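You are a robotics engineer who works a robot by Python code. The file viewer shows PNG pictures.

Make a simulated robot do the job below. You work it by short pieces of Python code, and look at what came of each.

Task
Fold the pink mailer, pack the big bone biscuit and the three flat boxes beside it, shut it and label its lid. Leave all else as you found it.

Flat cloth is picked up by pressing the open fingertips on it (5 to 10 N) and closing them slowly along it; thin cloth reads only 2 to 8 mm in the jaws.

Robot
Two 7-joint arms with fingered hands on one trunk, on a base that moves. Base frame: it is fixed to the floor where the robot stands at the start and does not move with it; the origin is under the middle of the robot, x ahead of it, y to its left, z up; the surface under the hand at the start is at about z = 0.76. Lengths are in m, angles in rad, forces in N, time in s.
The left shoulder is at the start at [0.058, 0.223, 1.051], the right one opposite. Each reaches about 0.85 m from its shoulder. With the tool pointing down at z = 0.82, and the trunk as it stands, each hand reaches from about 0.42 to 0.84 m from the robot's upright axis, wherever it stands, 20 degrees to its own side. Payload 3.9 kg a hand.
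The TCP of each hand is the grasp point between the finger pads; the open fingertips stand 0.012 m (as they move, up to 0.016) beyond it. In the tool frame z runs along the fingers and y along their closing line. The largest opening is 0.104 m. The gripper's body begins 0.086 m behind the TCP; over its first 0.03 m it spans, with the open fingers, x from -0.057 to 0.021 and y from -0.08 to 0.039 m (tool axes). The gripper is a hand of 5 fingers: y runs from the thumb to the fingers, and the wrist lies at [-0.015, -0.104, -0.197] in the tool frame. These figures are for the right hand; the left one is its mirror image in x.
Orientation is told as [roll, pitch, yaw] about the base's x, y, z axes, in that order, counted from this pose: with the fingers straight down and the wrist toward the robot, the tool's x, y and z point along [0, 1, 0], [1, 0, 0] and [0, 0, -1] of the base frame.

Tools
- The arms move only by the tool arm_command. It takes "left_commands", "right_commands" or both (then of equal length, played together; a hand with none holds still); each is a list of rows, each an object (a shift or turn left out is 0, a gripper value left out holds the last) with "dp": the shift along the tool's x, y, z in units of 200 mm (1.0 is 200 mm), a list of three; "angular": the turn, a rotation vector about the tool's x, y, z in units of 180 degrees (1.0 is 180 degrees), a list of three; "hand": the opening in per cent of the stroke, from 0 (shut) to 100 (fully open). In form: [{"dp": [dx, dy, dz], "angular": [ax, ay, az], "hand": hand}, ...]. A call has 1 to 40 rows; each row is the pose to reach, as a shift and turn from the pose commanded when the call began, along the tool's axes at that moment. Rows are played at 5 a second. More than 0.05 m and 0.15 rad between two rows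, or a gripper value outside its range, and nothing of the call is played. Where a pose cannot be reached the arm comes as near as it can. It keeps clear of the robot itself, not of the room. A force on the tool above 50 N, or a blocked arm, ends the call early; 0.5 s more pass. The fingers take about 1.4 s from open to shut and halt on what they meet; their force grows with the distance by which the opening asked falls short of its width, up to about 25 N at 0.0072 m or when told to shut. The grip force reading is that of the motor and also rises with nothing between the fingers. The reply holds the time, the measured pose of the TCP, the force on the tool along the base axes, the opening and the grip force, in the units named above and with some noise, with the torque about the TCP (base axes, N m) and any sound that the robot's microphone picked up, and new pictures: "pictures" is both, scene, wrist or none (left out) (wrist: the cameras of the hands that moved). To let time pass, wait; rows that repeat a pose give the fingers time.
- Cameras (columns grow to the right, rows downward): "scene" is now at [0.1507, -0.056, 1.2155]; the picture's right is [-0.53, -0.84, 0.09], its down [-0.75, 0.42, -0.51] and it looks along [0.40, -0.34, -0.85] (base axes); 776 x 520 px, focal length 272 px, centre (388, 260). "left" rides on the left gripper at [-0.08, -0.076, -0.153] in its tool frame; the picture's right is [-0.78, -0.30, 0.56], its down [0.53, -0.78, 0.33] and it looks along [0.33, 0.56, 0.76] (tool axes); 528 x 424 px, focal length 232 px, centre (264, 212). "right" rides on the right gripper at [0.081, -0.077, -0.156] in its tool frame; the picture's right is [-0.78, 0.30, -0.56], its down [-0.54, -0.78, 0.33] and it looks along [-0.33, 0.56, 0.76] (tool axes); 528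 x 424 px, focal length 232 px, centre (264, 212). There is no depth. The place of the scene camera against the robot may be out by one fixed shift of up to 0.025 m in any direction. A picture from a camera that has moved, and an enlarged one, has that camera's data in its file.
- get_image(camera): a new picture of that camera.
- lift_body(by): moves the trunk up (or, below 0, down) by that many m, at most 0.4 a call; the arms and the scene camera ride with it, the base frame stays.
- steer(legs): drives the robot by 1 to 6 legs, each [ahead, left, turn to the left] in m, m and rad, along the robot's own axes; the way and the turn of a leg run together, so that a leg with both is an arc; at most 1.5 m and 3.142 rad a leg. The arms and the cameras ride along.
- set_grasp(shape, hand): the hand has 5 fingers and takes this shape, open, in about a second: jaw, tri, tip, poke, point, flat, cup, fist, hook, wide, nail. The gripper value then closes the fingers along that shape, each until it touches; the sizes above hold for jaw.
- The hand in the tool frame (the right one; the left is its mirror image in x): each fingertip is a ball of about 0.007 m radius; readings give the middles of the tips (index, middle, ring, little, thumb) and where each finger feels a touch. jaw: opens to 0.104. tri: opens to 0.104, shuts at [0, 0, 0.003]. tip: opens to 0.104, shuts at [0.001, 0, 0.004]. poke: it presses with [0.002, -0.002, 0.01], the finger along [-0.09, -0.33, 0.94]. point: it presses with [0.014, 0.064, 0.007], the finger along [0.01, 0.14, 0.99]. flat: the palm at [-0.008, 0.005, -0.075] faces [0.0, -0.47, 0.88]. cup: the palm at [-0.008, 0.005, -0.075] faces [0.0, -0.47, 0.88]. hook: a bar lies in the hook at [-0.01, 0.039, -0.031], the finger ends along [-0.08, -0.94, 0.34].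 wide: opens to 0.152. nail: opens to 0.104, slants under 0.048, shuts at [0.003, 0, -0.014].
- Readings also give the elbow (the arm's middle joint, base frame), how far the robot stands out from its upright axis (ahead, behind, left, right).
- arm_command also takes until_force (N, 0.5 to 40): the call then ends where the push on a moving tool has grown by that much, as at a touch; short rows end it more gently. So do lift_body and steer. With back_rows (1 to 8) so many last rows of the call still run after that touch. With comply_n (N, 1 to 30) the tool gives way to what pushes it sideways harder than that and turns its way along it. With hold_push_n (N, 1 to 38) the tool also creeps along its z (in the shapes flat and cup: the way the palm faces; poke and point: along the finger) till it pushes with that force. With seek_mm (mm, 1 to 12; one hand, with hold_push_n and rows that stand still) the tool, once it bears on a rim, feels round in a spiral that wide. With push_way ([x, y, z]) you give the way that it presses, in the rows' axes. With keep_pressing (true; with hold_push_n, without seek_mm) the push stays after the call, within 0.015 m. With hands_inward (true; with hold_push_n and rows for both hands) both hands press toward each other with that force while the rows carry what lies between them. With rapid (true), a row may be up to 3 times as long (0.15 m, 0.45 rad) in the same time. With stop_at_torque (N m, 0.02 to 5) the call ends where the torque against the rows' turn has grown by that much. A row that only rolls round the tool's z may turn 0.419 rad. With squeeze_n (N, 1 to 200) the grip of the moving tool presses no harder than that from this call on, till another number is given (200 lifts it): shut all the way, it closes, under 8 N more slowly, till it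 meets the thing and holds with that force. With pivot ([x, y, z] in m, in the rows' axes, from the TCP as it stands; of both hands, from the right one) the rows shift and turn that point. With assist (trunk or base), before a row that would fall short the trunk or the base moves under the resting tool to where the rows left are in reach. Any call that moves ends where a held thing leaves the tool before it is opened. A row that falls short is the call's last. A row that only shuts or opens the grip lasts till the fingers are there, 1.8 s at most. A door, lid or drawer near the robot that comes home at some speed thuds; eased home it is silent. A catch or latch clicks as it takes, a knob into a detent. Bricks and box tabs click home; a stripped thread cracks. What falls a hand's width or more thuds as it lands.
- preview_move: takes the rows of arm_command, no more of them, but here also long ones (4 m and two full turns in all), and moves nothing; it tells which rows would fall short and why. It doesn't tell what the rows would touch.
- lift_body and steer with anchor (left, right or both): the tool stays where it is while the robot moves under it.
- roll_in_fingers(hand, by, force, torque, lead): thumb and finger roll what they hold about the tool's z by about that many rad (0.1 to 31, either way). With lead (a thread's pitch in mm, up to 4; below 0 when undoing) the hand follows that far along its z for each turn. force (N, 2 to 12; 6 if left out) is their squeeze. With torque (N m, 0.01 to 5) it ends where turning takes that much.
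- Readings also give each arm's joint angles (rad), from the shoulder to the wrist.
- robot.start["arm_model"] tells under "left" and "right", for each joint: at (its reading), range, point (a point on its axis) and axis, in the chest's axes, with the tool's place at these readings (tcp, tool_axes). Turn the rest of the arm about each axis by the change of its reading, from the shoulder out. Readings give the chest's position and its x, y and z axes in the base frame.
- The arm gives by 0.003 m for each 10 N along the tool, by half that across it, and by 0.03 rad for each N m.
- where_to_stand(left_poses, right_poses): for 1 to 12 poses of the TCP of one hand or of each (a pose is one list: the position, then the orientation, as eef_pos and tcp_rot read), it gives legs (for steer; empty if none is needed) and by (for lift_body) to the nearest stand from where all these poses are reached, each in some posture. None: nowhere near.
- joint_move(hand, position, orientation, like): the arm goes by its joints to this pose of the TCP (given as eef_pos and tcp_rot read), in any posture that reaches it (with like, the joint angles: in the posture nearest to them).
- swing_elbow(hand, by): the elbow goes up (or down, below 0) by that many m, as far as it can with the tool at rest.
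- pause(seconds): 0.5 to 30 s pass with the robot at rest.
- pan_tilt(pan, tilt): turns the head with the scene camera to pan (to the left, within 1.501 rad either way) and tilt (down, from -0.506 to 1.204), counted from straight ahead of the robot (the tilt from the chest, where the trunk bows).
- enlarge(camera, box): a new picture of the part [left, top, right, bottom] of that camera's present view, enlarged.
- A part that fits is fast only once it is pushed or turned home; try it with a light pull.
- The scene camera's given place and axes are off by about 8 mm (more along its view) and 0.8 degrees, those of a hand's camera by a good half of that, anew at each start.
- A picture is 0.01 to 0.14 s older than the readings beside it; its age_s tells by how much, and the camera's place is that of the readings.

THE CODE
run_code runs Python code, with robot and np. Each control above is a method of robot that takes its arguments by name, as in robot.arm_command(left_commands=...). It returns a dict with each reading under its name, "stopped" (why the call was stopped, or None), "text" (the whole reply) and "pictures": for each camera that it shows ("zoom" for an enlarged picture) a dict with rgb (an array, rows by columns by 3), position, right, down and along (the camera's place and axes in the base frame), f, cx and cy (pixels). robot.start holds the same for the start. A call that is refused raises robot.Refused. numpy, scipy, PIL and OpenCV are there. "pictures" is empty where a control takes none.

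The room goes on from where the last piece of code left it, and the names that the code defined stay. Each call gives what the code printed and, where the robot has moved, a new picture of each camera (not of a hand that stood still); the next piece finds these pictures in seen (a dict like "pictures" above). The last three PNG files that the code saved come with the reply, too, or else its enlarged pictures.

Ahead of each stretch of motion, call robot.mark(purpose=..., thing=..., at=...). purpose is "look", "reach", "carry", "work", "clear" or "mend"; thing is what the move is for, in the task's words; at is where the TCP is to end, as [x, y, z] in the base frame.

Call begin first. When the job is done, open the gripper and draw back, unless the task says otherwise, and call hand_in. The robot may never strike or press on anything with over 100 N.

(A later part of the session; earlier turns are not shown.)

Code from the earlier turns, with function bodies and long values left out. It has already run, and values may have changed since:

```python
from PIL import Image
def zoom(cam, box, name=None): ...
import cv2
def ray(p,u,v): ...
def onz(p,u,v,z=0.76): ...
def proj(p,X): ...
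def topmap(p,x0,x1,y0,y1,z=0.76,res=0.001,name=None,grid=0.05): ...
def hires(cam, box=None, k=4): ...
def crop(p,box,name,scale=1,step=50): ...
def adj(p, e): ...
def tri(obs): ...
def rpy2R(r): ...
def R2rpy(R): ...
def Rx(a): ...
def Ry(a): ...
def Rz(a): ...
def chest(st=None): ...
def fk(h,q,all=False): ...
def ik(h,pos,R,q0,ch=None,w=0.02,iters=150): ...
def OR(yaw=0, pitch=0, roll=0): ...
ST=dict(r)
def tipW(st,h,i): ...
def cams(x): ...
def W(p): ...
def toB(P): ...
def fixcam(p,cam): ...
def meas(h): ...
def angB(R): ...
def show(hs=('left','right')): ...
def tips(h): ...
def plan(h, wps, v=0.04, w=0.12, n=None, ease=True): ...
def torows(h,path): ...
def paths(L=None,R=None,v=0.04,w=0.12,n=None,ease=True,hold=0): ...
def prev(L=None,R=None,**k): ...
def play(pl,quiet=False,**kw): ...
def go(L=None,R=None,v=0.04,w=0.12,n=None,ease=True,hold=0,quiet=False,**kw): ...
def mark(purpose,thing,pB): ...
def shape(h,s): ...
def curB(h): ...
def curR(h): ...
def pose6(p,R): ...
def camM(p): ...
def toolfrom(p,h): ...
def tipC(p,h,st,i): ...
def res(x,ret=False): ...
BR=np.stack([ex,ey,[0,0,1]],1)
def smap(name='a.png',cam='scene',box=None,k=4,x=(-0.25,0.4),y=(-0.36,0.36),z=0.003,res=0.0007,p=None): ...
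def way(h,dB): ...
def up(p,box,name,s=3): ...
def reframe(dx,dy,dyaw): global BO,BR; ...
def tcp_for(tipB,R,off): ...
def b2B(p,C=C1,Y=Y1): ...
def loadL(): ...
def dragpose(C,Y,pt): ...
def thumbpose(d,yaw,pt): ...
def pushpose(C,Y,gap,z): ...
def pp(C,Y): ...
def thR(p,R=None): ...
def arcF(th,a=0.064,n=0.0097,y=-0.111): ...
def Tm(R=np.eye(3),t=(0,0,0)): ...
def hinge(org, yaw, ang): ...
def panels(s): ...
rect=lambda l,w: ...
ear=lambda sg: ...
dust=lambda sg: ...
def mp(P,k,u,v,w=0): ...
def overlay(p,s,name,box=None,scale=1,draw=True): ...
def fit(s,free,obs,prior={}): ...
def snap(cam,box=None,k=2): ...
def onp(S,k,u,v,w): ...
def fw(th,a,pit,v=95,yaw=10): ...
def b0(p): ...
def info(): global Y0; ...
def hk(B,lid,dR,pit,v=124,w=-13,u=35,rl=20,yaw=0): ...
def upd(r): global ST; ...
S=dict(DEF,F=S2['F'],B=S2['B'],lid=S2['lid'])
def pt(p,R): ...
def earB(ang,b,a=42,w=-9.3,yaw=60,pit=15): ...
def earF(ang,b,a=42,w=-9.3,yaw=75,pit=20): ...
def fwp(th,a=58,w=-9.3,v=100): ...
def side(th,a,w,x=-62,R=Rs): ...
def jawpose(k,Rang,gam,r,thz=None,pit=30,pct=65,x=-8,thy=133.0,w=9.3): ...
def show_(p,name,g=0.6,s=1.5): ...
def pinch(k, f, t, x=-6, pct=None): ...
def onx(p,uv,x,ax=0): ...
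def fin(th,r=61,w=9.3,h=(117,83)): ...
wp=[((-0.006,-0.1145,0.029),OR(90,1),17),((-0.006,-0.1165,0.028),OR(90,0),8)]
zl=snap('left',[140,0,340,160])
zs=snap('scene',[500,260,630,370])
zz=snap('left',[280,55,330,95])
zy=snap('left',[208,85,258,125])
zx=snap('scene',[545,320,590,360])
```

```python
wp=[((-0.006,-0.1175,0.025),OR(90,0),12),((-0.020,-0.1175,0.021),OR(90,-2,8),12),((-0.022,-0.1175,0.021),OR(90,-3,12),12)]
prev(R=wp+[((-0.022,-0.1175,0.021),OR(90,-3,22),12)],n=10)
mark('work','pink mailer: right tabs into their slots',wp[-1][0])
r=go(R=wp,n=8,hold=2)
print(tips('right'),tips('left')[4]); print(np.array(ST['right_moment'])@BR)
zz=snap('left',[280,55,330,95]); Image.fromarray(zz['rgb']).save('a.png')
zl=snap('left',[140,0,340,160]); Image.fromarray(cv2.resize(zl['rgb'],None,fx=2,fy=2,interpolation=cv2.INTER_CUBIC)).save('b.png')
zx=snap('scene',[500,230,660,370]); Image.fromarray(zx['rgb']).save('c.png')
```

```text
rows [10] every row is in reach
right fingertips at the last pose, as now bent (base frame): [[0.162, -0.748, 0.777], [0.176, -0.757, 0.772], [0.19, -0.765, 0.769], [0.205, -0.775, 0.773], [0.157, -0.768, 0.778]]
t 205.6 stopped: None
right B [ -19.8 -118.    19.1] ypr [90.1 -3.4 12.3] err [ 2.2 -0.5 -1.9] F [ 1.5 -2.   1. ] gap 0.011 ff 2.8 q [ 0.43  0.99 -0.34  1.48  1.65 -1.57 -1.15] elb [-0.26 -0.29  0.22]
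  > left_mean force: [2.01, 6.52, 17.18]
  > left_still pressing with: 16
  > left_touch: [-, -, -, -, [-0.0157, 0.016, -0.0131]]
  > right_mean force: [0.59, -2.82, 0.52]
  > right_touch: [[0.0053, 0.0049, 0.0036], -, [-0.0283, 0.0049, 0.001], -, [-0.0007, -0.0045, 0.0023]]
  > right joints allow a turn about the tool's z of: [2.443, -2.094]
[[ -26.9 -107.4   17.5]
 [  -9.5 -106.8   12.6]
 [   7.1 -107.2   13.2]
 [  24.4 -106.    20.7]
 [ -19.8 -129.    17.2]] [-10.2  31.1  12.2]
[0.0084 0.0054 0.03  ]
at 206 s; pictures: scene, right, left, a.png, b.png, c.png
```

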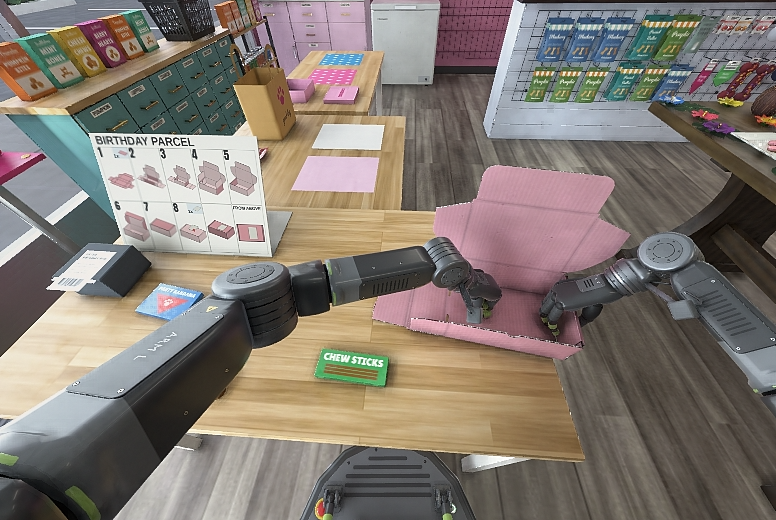

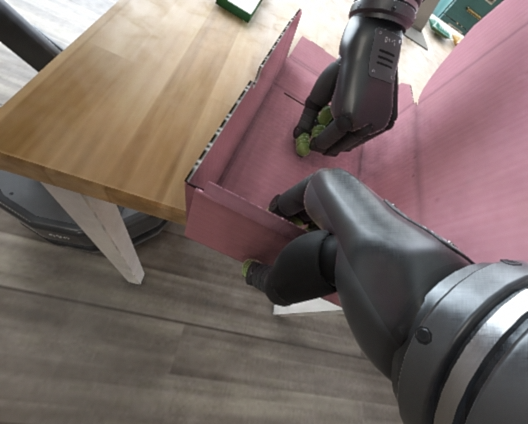

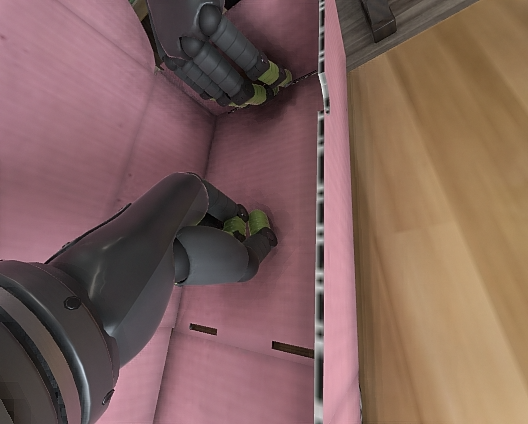

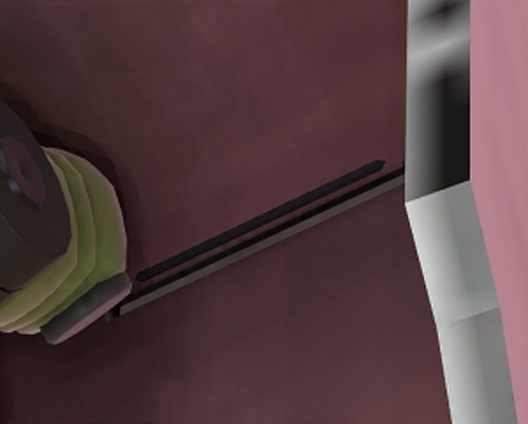

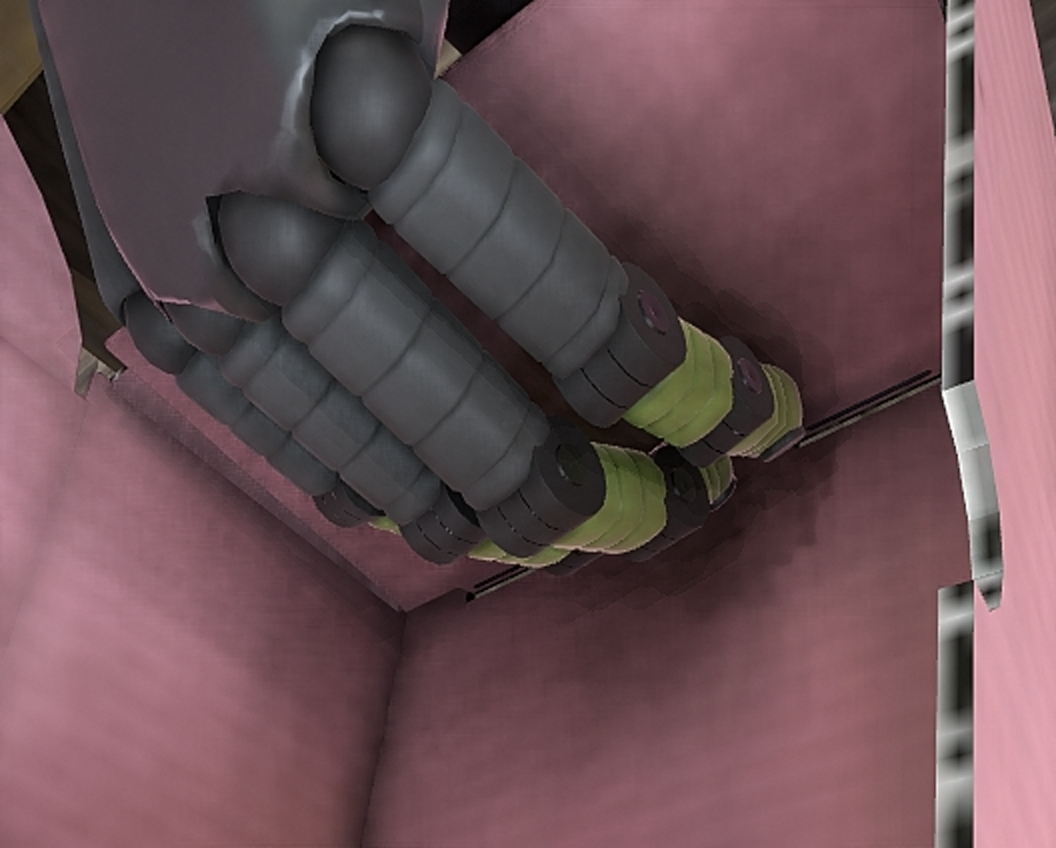

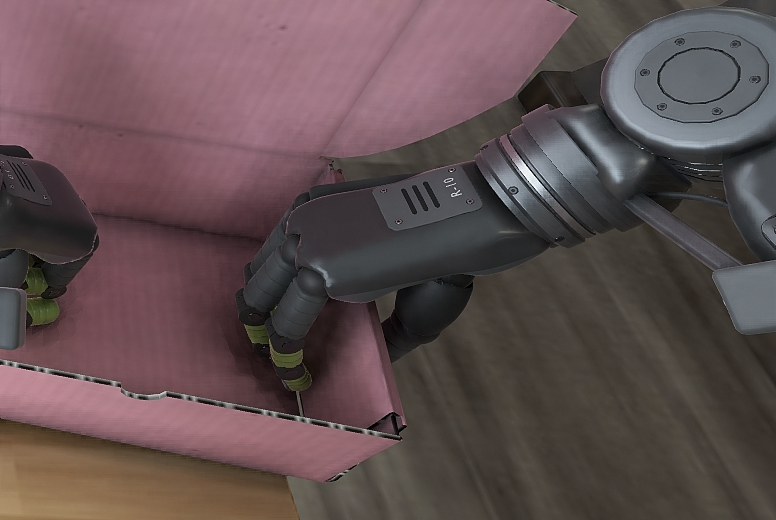

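```python
def rl(a,x=-23): return ((x/1000,-0.1175,(15.0+28*np.sin(np.radians(a)))/1000),OR(90,-3,a),12)
r=go(R=[rl(17),rl(23)],n=6,hold=2,until_force=24,ease=False)
print(tips('right'),tips('left')[4]); print(np.array(ST['right_moment'])@BR)
zz=snap('left',[280,55,330,95]); Image.fromarray(zz['rgb']).save('a.png')
zl=snap('left',[140,0,340,160]); Image.fromarray(cv2.resize(zl['rgb'],None,fx=2,fy=2,interpolation=cv2.INTER_CUBIC)).save('b.png')
zx=snap('scene',[500,230,660,370]); Image.fromarray(zx['rgb']).save('c.png')
```

```text
t 207.4 stopped: None
right B [ -23.1 -117.1   24.6] ypr [90.3 -3.6 22.9] err [-0.1  0.4 -1.3] F [0.3 1.  1.8] gap 0.012 ff 0.6 q [ 0.57  0.92 -0.42  1.31  1.66 -1.74 -1.1 ] elb [-0.23 -0.27  0.21]
  > left_mean force: [1.52, 5.8, 16.83]
  > left_still pressing with: 16
  > left_touch: [-, -, -, -, [-0.0154, 0.0163, -0.0122]]
  > right_mean force: [-0.28, 1.13, 1.27]
  > right_touch: [-, -, [-0.0286, 0.0046, 0.0011], -, [0.0004, -0.0061, 0.0027]]
  > right joints allow a turn about the tool's z of: [4.014, -1.745]
[[ -30.1 -103.5   21.9]
 [ -14.6 -104.5   17.1]
 [   2.8 -107.    12.3]
 [  22.  -106.9   18.6]
 [ -24.2 -130.2   22.9]] [-10.4  30.5  11.7]
[-0.0306 -0.2104  0.11  ]
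at 207 s; pictures: scene, right, a.png, b.png, c.png
```

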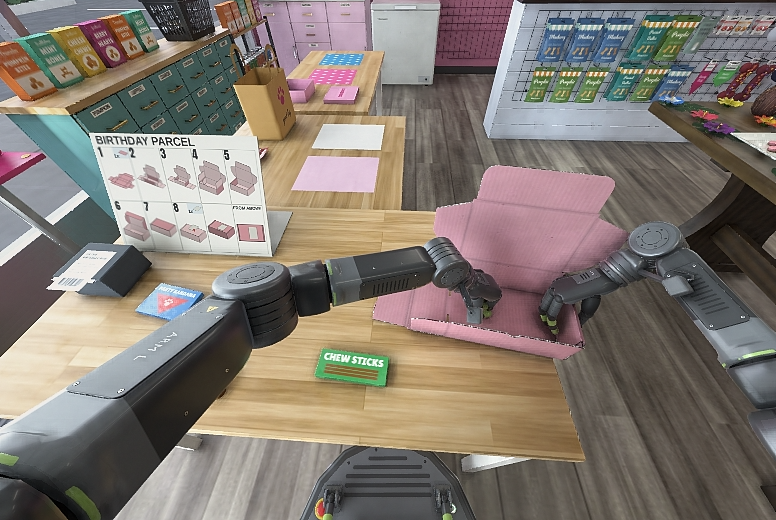

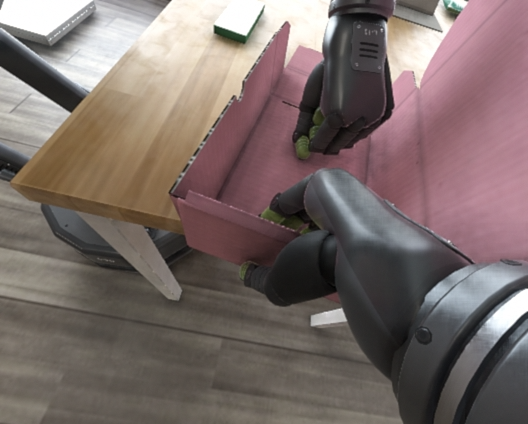

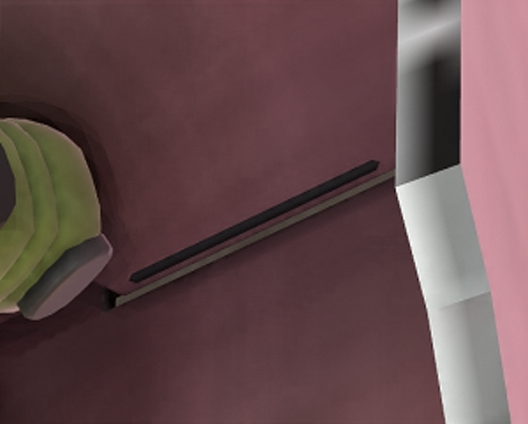

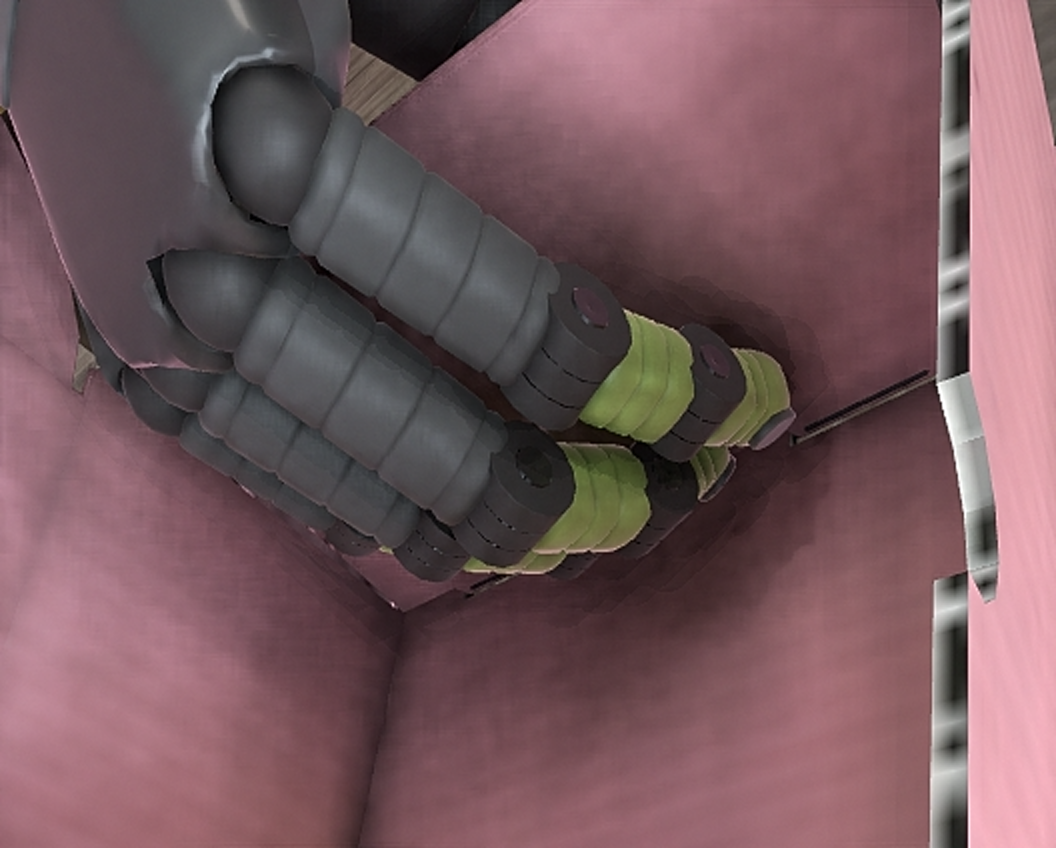

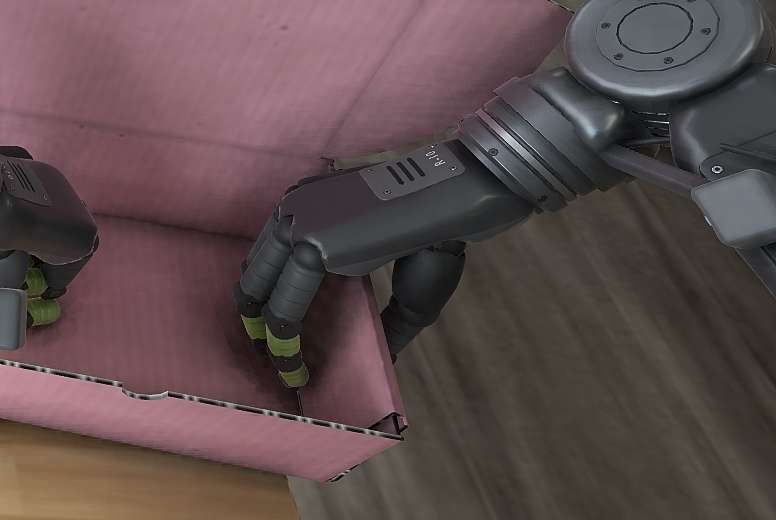

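```python
def rl(a,x=-23,pit=-3,h=10): return ((x/1000,-0.1175,(15.0+28*np.sin(np.radians(a)))/1000),OR(90,pit,a),h)
r=go(R=[rl(26,-26,-2),rl(29,-29,-1)],n=5,hold=2,until_force=26,ease=False)
print(tips('right'),tips('left')[4]); print(np.array(ST['right_moment'])@BR)
zz=snap('left',[280,55,330,95]); Image.fromarray(zz['rgb']).save('a.png')
zl=snap('left',[140,0,340,160]); Image.fromarray(cv2.resize(zl['rgb'],None,fx=2,fy=2,interpolation=cv2.INTER_CUBIC)).save('b.png')
zx=snap('scene',[500,230,660,370]); Image.fromarray(zx['rgb']).save('c.png')
```

```text
t 209.4 stopped: None
right B [ -27.5 -116.6   29. ] ypr [90.6 -1.7 27.6] err [1.5 0.9 0.4] F [0.5 2.4 6.9] gap 0.0125 ff 7.0 q [ 0.61  0.9  -0.43  1.23  1.69 -1.82 -1.1 ] elb [-0.22 -0.26  0.21]
  > left_mean force: [1.74, 5.04, 15.65]
  > left_still pressing with: 16
  > left_touch: [-, -, -, -, [-0.0158, 0.0165, -0.0129]]
  > right_mean force: [1.75, 0.71, 7.56]
  > right_touch: [-, -, -, [-0.0431, 0.0056, -0.0122], [-0.0001, -0.008, 0.0035]]
  > right joints allow a turn about the tool's z of: [4.189, -0.873]
[[ -33.5 -103.2   29.1]
 [ -19.8 -104.1   20.1]
 [  -4.  -103.5   16.5]
 [  16.1 -105.4   19.6]
 [ -28.7 -129.5   27. ]] [-9.9 30.1 10.5]
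[-0.1753 -0.6494  0.28  ]
at 209 s; pictures: scene, right, a.png, b.png, c.png
```

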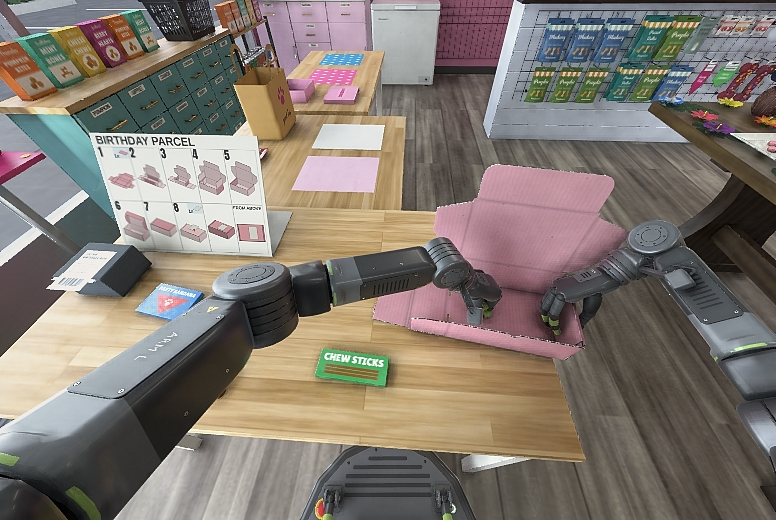

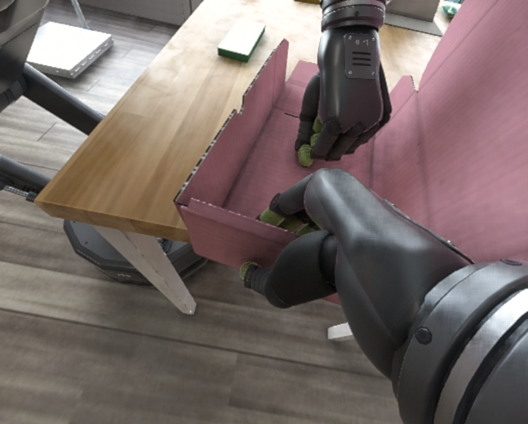

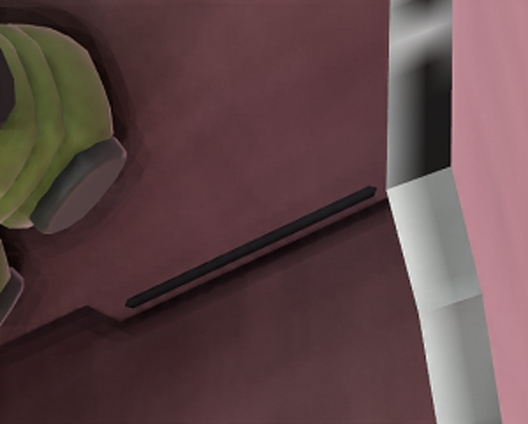

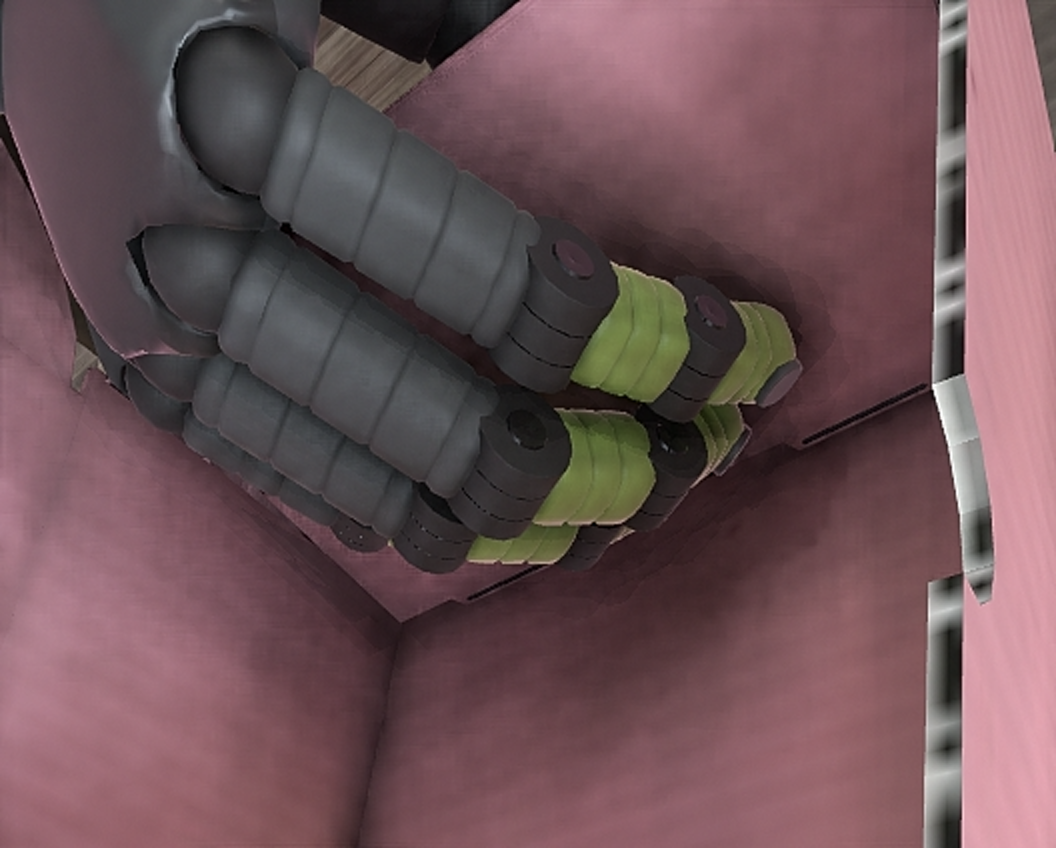

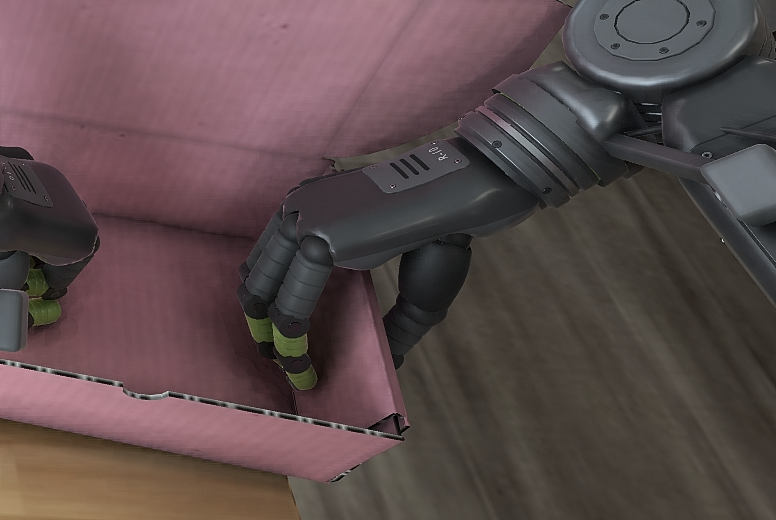

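```python
r=go(R=[((-0.029,-0.1175,0.0275),OR(90,-1,29),5),((-0.029,-0.1175,0.0255),OR(90,-1,29),4)],n=3,hold=2,ease=False)
print(tips('right'),tips('left')[4]); print(np.array(ST['right_moment'])@BR)
zz=snap('left',[280,55,330,95]); Image.fromarray(zz['rgb']).save('a.png')
zl=snap('left',[140,0,340,160]); Image.fromarray(cv2.resize(zl['rgb'],None,fx=2,fy=2,interpolation=cv2.INTER_CUBIC)).save('b.png')
zx=snap('scene',[545,320,590,360]); Image.fromarray(zx['rgb']).save('c.png')
```

```text
t 210.9 stopped: None
right B [ -28.4 -118.2   29.5] ypr [91.2 -1.9 27.4] err [ 0.6 -0.7  4. ] F [-0.6 -1.  13.9] gap 0.0081 ff 12.2 q [ 0.61  0.89 -0.44  1.23  1.68 -1.82 -1.11] elb [-0.22 -0.26  0.21]
  > left_mean force: [2.36, 3.52, 14.93]
  > left_still pressing with: 16
  > left_touch: [-, -, -, -, [-0.016, 0.0165, -0.0126]]
  > right_mean force: [0.23, -0.52, 14.59]
  > right_touch: [[0.0069, 0.0038, 0.0025], [-0.0108, 0.0042, 0.0026], [-0.0269, 0.0035, 0.0001], -, [0.0004, -0.0058, 0.0023]]
  > right joints allow a turn about the tool's z of: [4.363, -0.698]
[[ -34.9 -109.1   28.6]
 [ -20.6 -108.9   20.6]
 [  -5.6 -108.7   16.1]
 [  14.1 -108.5   20.6]
 [ -29.4 -129.1   28. ]] [-10.1  30.   10.4]
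[-0.4203 -0.9151  0.59  ]
at 211 s; pictures: scene, right, a.png, b.png, c.png
```

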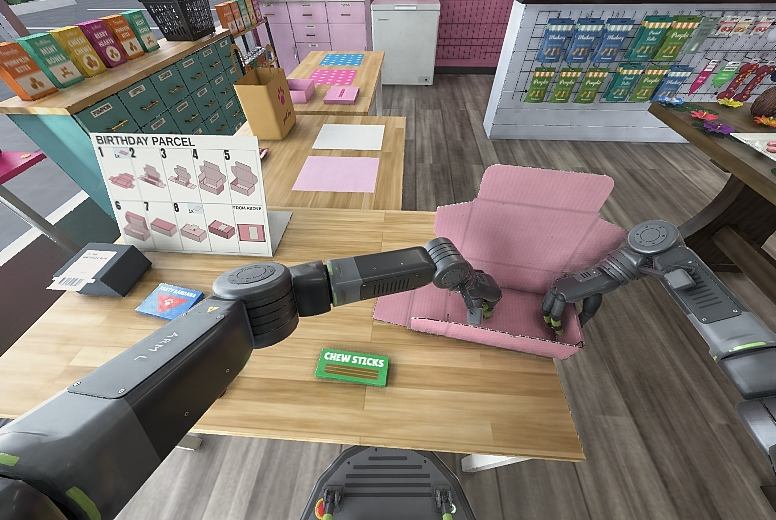

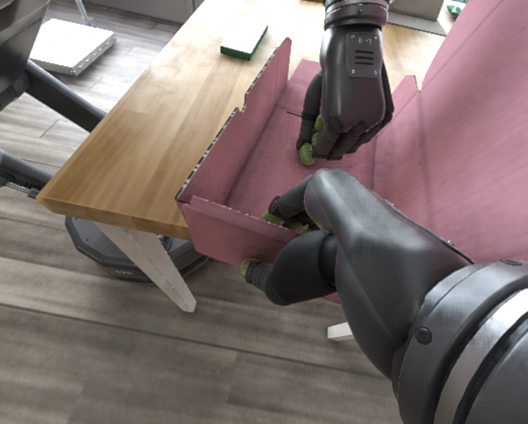

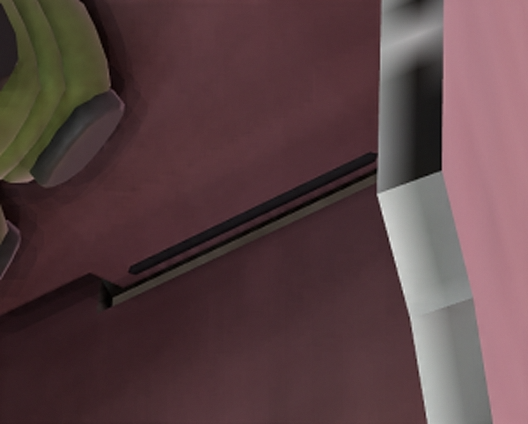

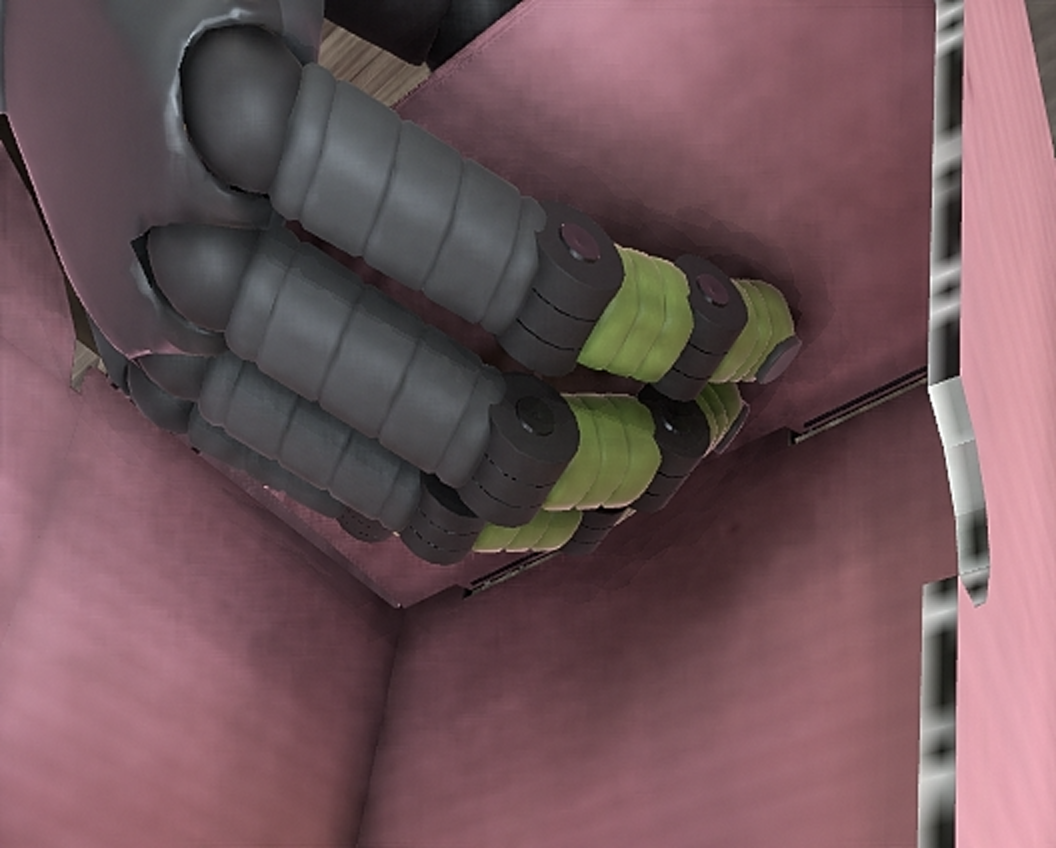

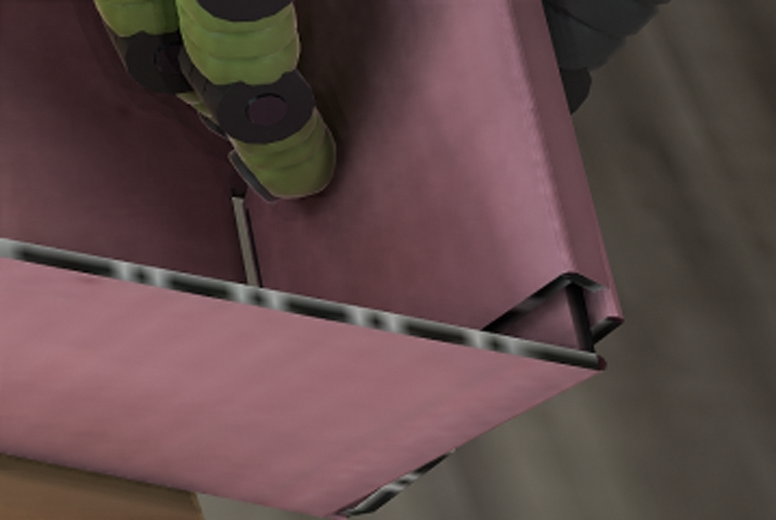

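```python
za=snap('right',[168,180,218,220]); Image.fromarray(cv2.resize(za['rgb'],None,fx=2,fy=2,interpolation=cv2.INTER_CUBIC)).save('a.png')
zb=snap('scene',[568,330,590,345]); Image.fromarray(zb['rgb']).save('b.png')
zc=snap('left',[205,0,255,40]); Image.fromarray(cv2.resize(zc['rgb'],None,fx=2,fy=2,interpolation=cv2.INTER_CUBIC)).save('c.png')
for z in (za,zb,zc): print(z['rgb'].shape,z['f'], np.round(toB(z['position'])*1000))
```

```text
(424, 528, 3) 2450.9 [ -21. -188.  210.]
(520, 776, 3) 4350.8 [-359.  181.  563.]
(424, 528, 3) 2450.9 [-118.   88.  154.]
at 211 s; pictures: a.png, b.png, c.png
```

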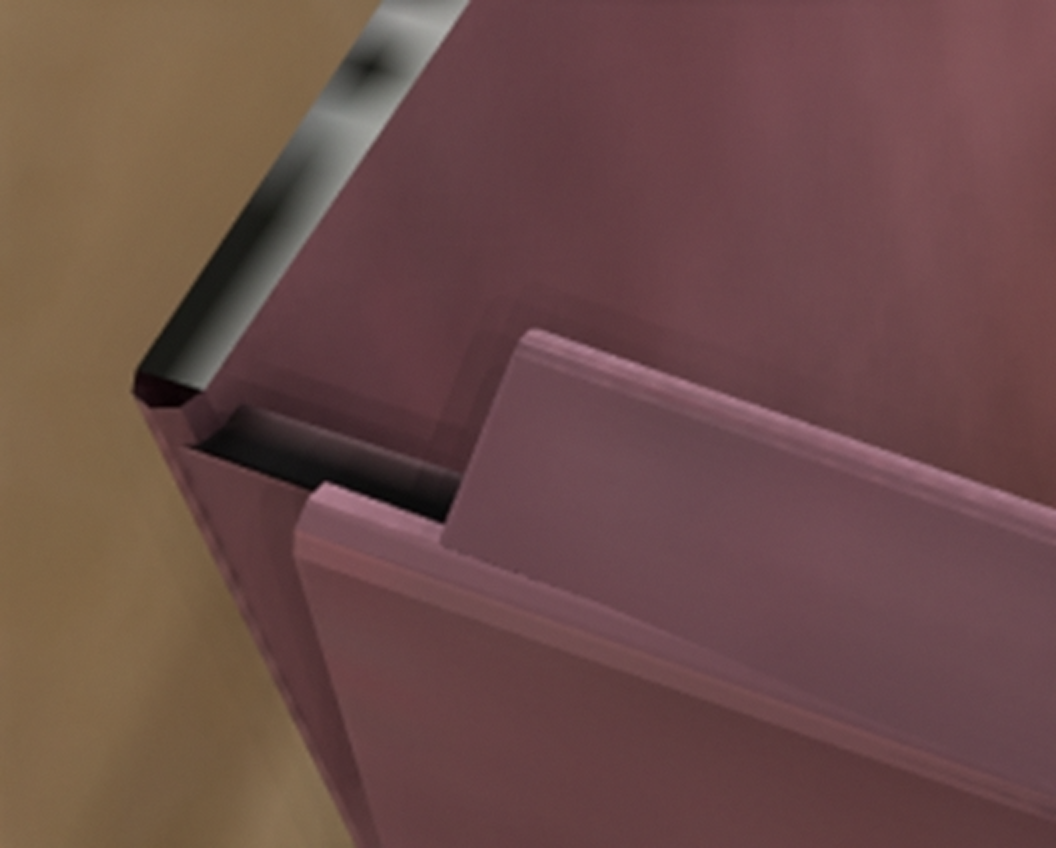

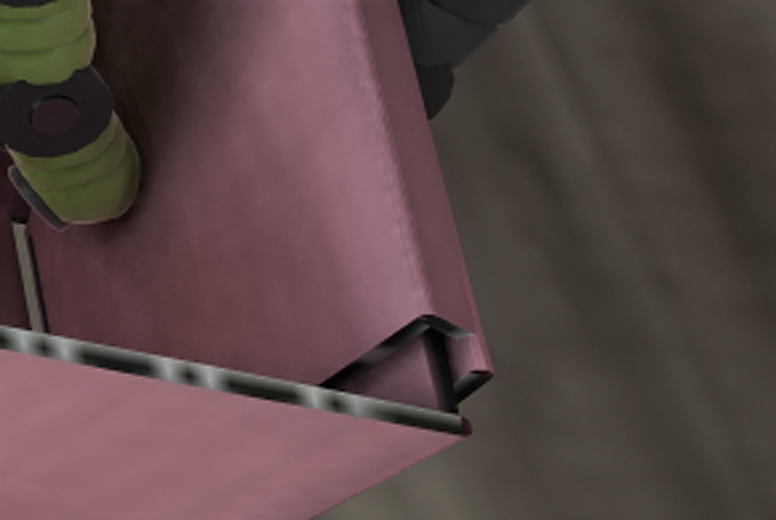

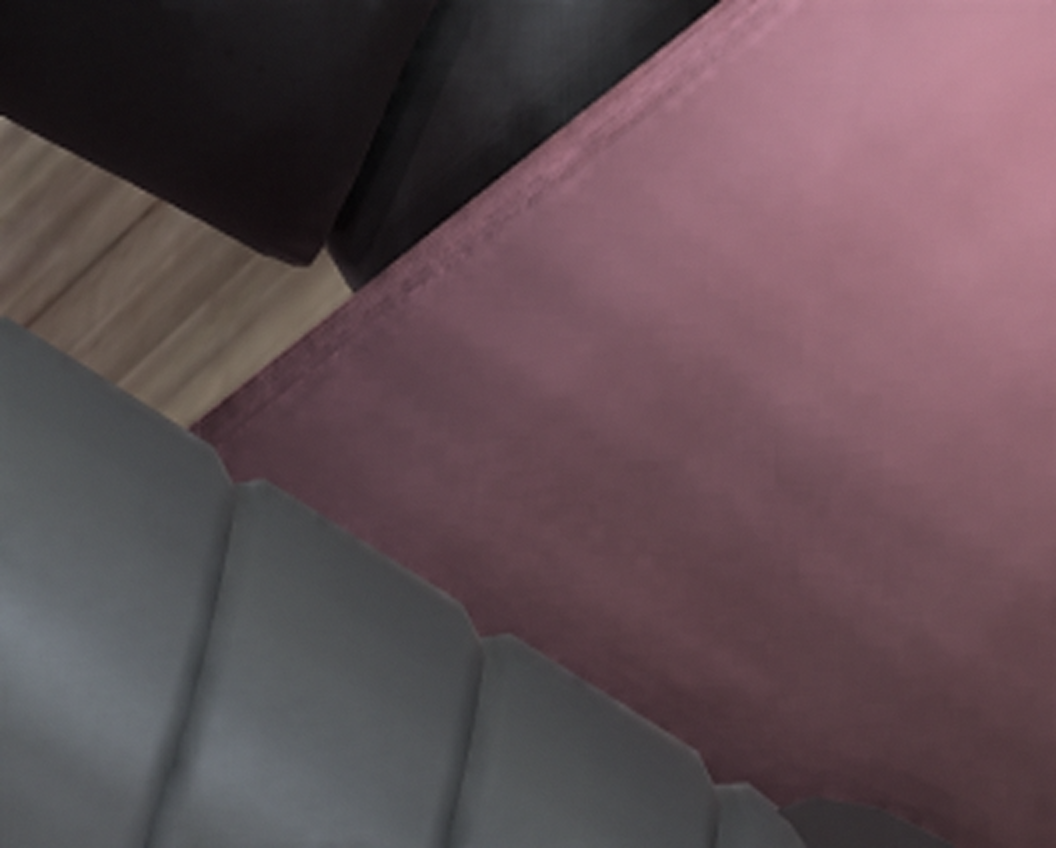

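```python
for x in (-75,-77):
    a=onx(za,(442/2,543/2),x); b=onx(za,(522/2,337/2),x); d=b-a; print(a,b,'tilt',np.degrees(np.arctan2(d[2],d[1])),np.hypot(d[1],d[2]))
A=tri([(za,(442/2,543/2)),(zb,(473,333))]); B_=tri([(za,(522/2,337/2)),(zb,(432,314))])
print(np.round(1000*toB(A),1),np.round(1000*toB(B_),1))
print('front corner',np.round(1000*toB(tri([(za,(137/2,378/2)),(zb,(468,433))])),1))
print('outer wall corner',np.round(1000*toB(tri([(za,(300/2,530/2)),(zb,(492,372))])),1))
ps=snap('scene',[400,140,660,370]); 
S4={**S,'x':-2,'y':2.6,'R':89,'sR':65,'iR':115,'eFR':89,'eBR':89,'F':87}
overlay(ps,S4,'c.png',scale=2)
```

```text
[ -75.  -122.8   83.4] [ -75.  -117.    86.3] tilt 26.565051177077933 6.484597134749384
[ -77.  -120.4   78.7] [ -77.  -114.3   81.7] tilt 26.188110697480823 6.797793759742944
[ -77.4 -121.7   79.7] [ -77.6 -115.7   82.6]
front corner [ -89.4 -119.1   78.2]
outer wall corner [ -81.7 -122.8   79.4]
at 211 s; pictures: c.png
```

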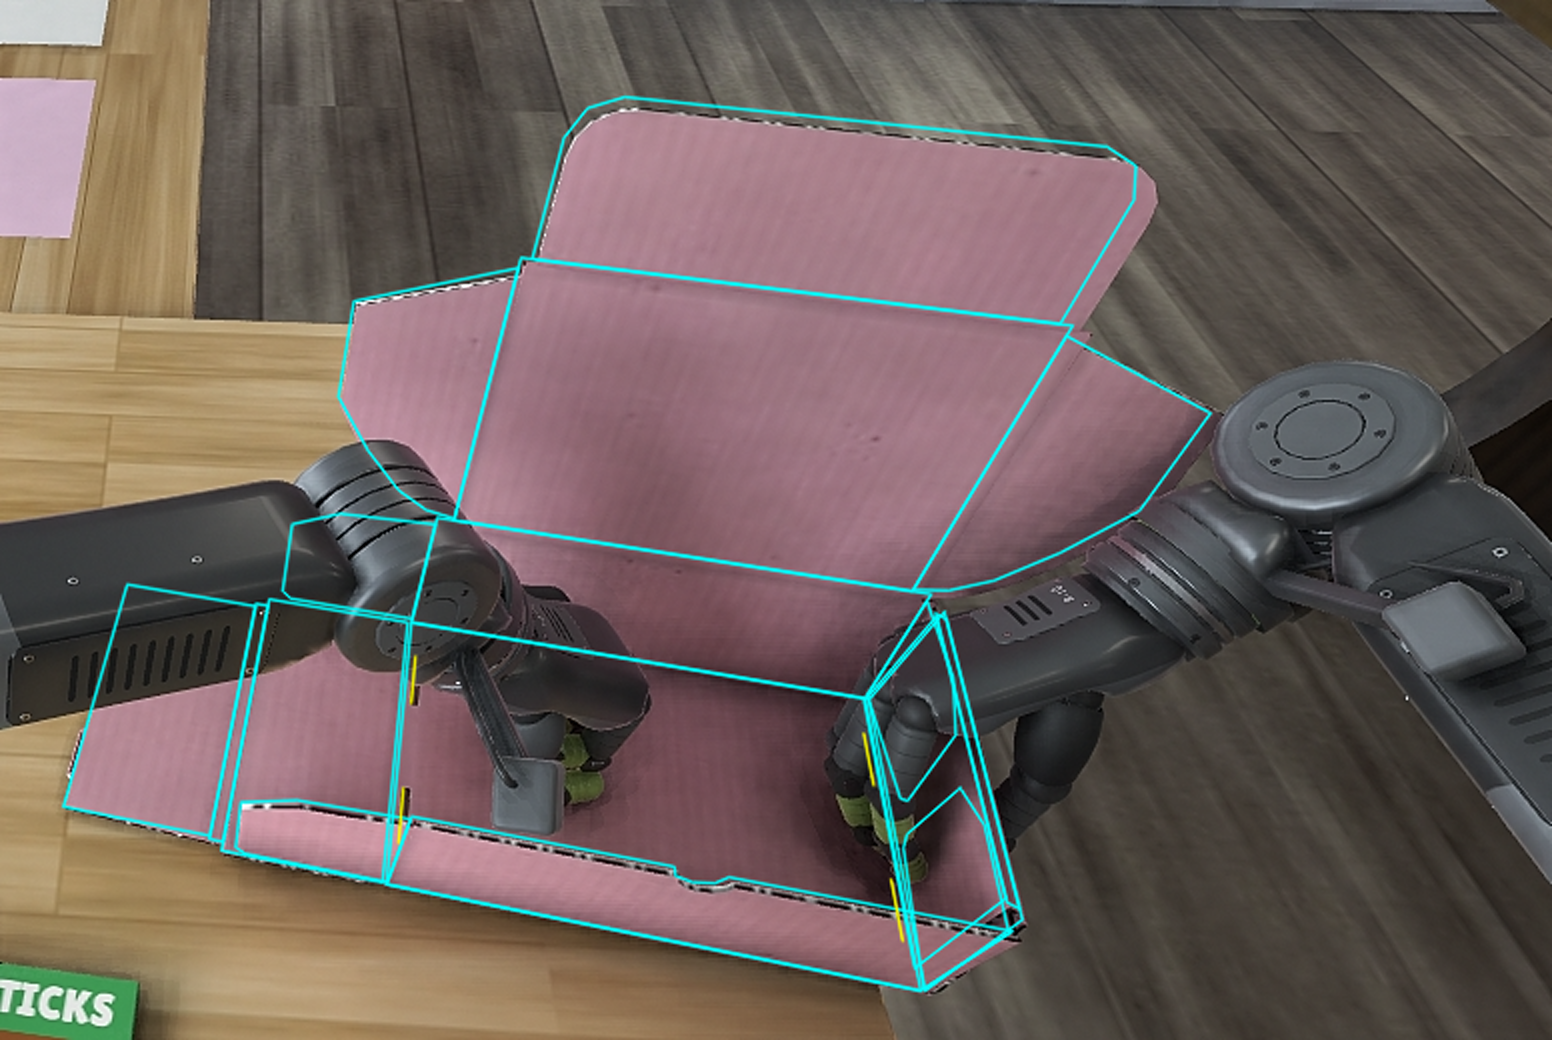

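```python
def tabpics():
    global zz,za
    zz=snap('left',[280,55,330,95]); Image.fromarray(cv2.resize(zz['rgb'],None,fx=2,fy=2,interpolation=cv2.INTER_CUBIC)).save('a.png')
    za=snap('right',[158,170,228,226]); Image.fromarray(za['rgb']).save('b.png')
    zx=snap('scene',[545,320,590,360]); Image.fromarray(zx['rgb']).save('c.png')
r=go(R=[((-0.029,-0.1165,0.0245),OR(90,-3.5,29.5),10),((-0.029,-0.1160,0.0205),OR(90,-5,31),10)],n=4,hold=2,ease=False)
print(tips('right'),tips('left')[4]); print(np.array(ST['right_moment'])@BR)
tabpics()
```

```text
t 213.6 stopped: None
right B [ -26.9 -117.3   26.7] ypr [89.9 -5.4 27.7] err [0. 0. 0.] F [-5.2 -3.4 18.4] gap 0.0101 ff 0.0 q [ 0.62  0.89 -0.46  1.25  1.64 -1.81 -1.05] elb [-0.22 -0.26  0.21]
  > left_mean force: [3.57, 2.9, 15.53]
  > left_still pressing with: 16
  > left_touch: [-, -, -, -, [-0.0152, 0.017, -0.0128]]
  > right_mean force: [-5.22, 0.18, 19.19]
  > right_touch: [[0.0063, 0.0016, 0.0033], -, -, -, [0.0001, -0.0068, 0.0018]]
  > right joints allow a turn about the tool's z of: [4.189, -0.698]
[[ -33.1 -108.1   25.3]
 [ -19.  -107.9   17.1]
 [  -2.2 -107.4   12.8]
 [  15.9 -108.3   17. ]
 [ -28.6 -129.9   25.6]] [-9.2 30.4  9.5]
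[-0.0065 -1.6836  0.03  ]
at 214 s; pictures: scene, right, a.png, b.png, c.png
```

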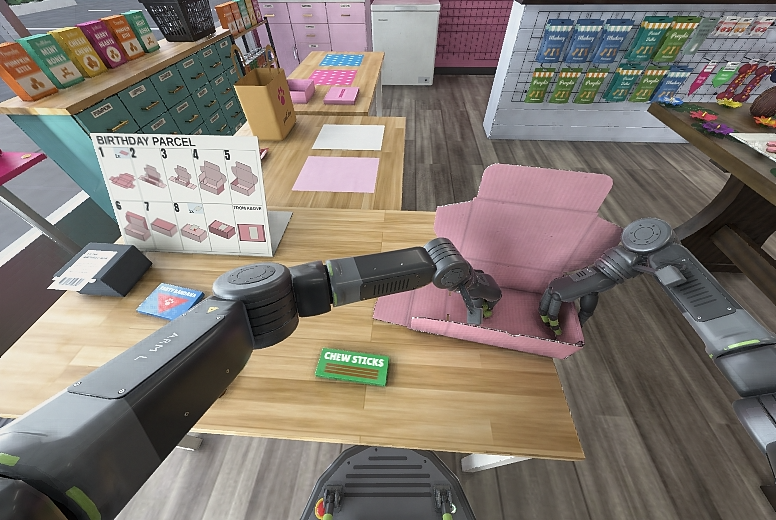

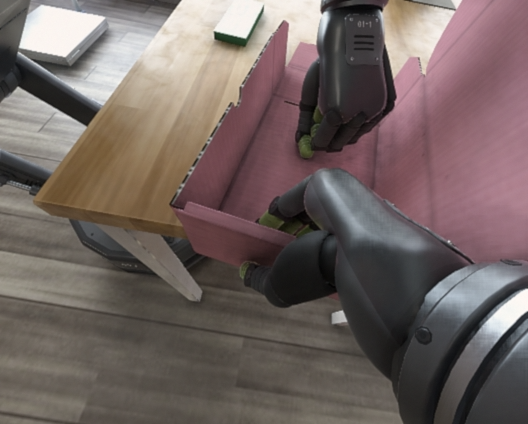

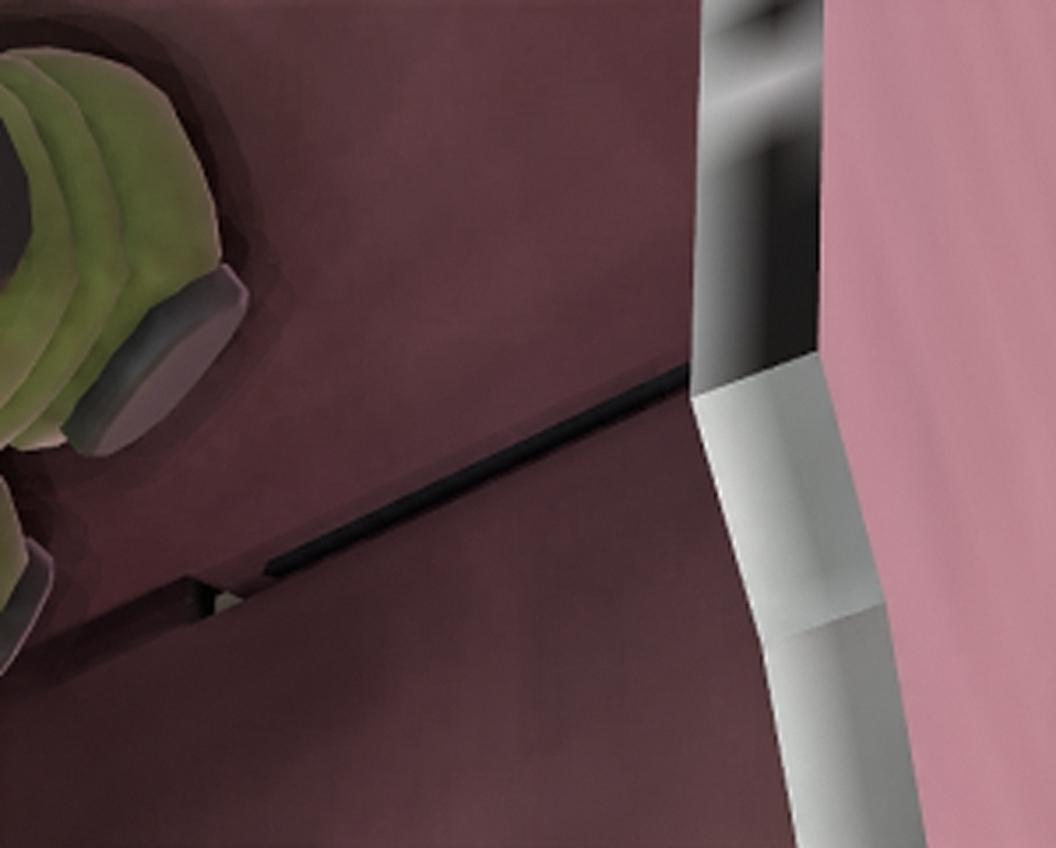

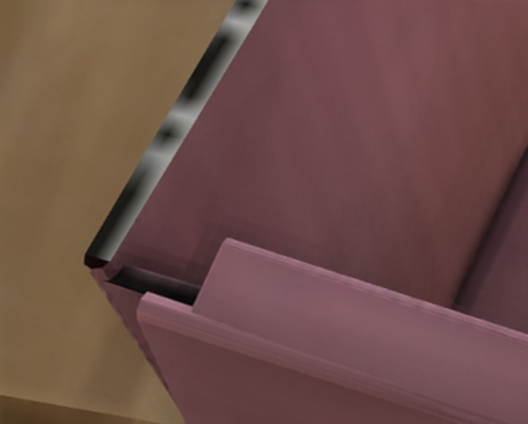

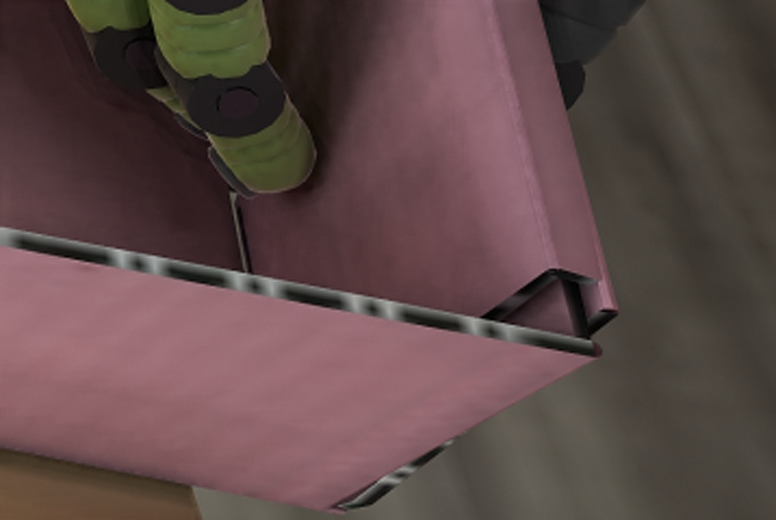

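```python
r=go(R=[((-0.031,-0.1160,0.0195),OR(90,-5,33),10),((-0.032,-0.1160,0.0185),OR(90,-5.3,35),10)],n=4,hold=2,ease=False)
print(tips('right'),tips('left')[4]); print(np.array(ST['right_moment'])@BR)
tabpics()
```

```text
t 215.3 stopped: None
right B [ -26.8 -114.5   28.6] ypr [90.1 -5.  30.2] err [0. 0. 0.] F [-8.3 -6.3 42.9] gap 0.009 ff 0.1 q [ 0.7   0.9  -0.58  1.18  1.72 -1.8  -1.06] elb [-0.21 -0.26  0.22]
  > left_mean force: [4.17, 0.3, 15.87]
  > left_still pressing with: 16
  > left_touch: [-, -, -, -, [-0.0155, 0.0167, -0.0133]]
  > right_mean force: [-10.41, -0.51, 42.66]
  > right_touch: [-, -, -, -, [-0.001, -0.0092, 0.0023]]
  > right joints allow a turn about the tool's z of: [3.84, -0.349]
  > heard: click, click
[[ -33.1 -105.2   27.5]
 [ -19.3 -105.    18.7]
 [  -2.8 -104.5   13.8]
 [  15.5 -105.4   17.1]
 [ -27.8 -129.1   27. ]] [-10.5  30.9  11. ]
[-0.2816 -4.1485  0.4   ]
at 215 s; pictures: scene, left, a.png, b.png, c.png
```

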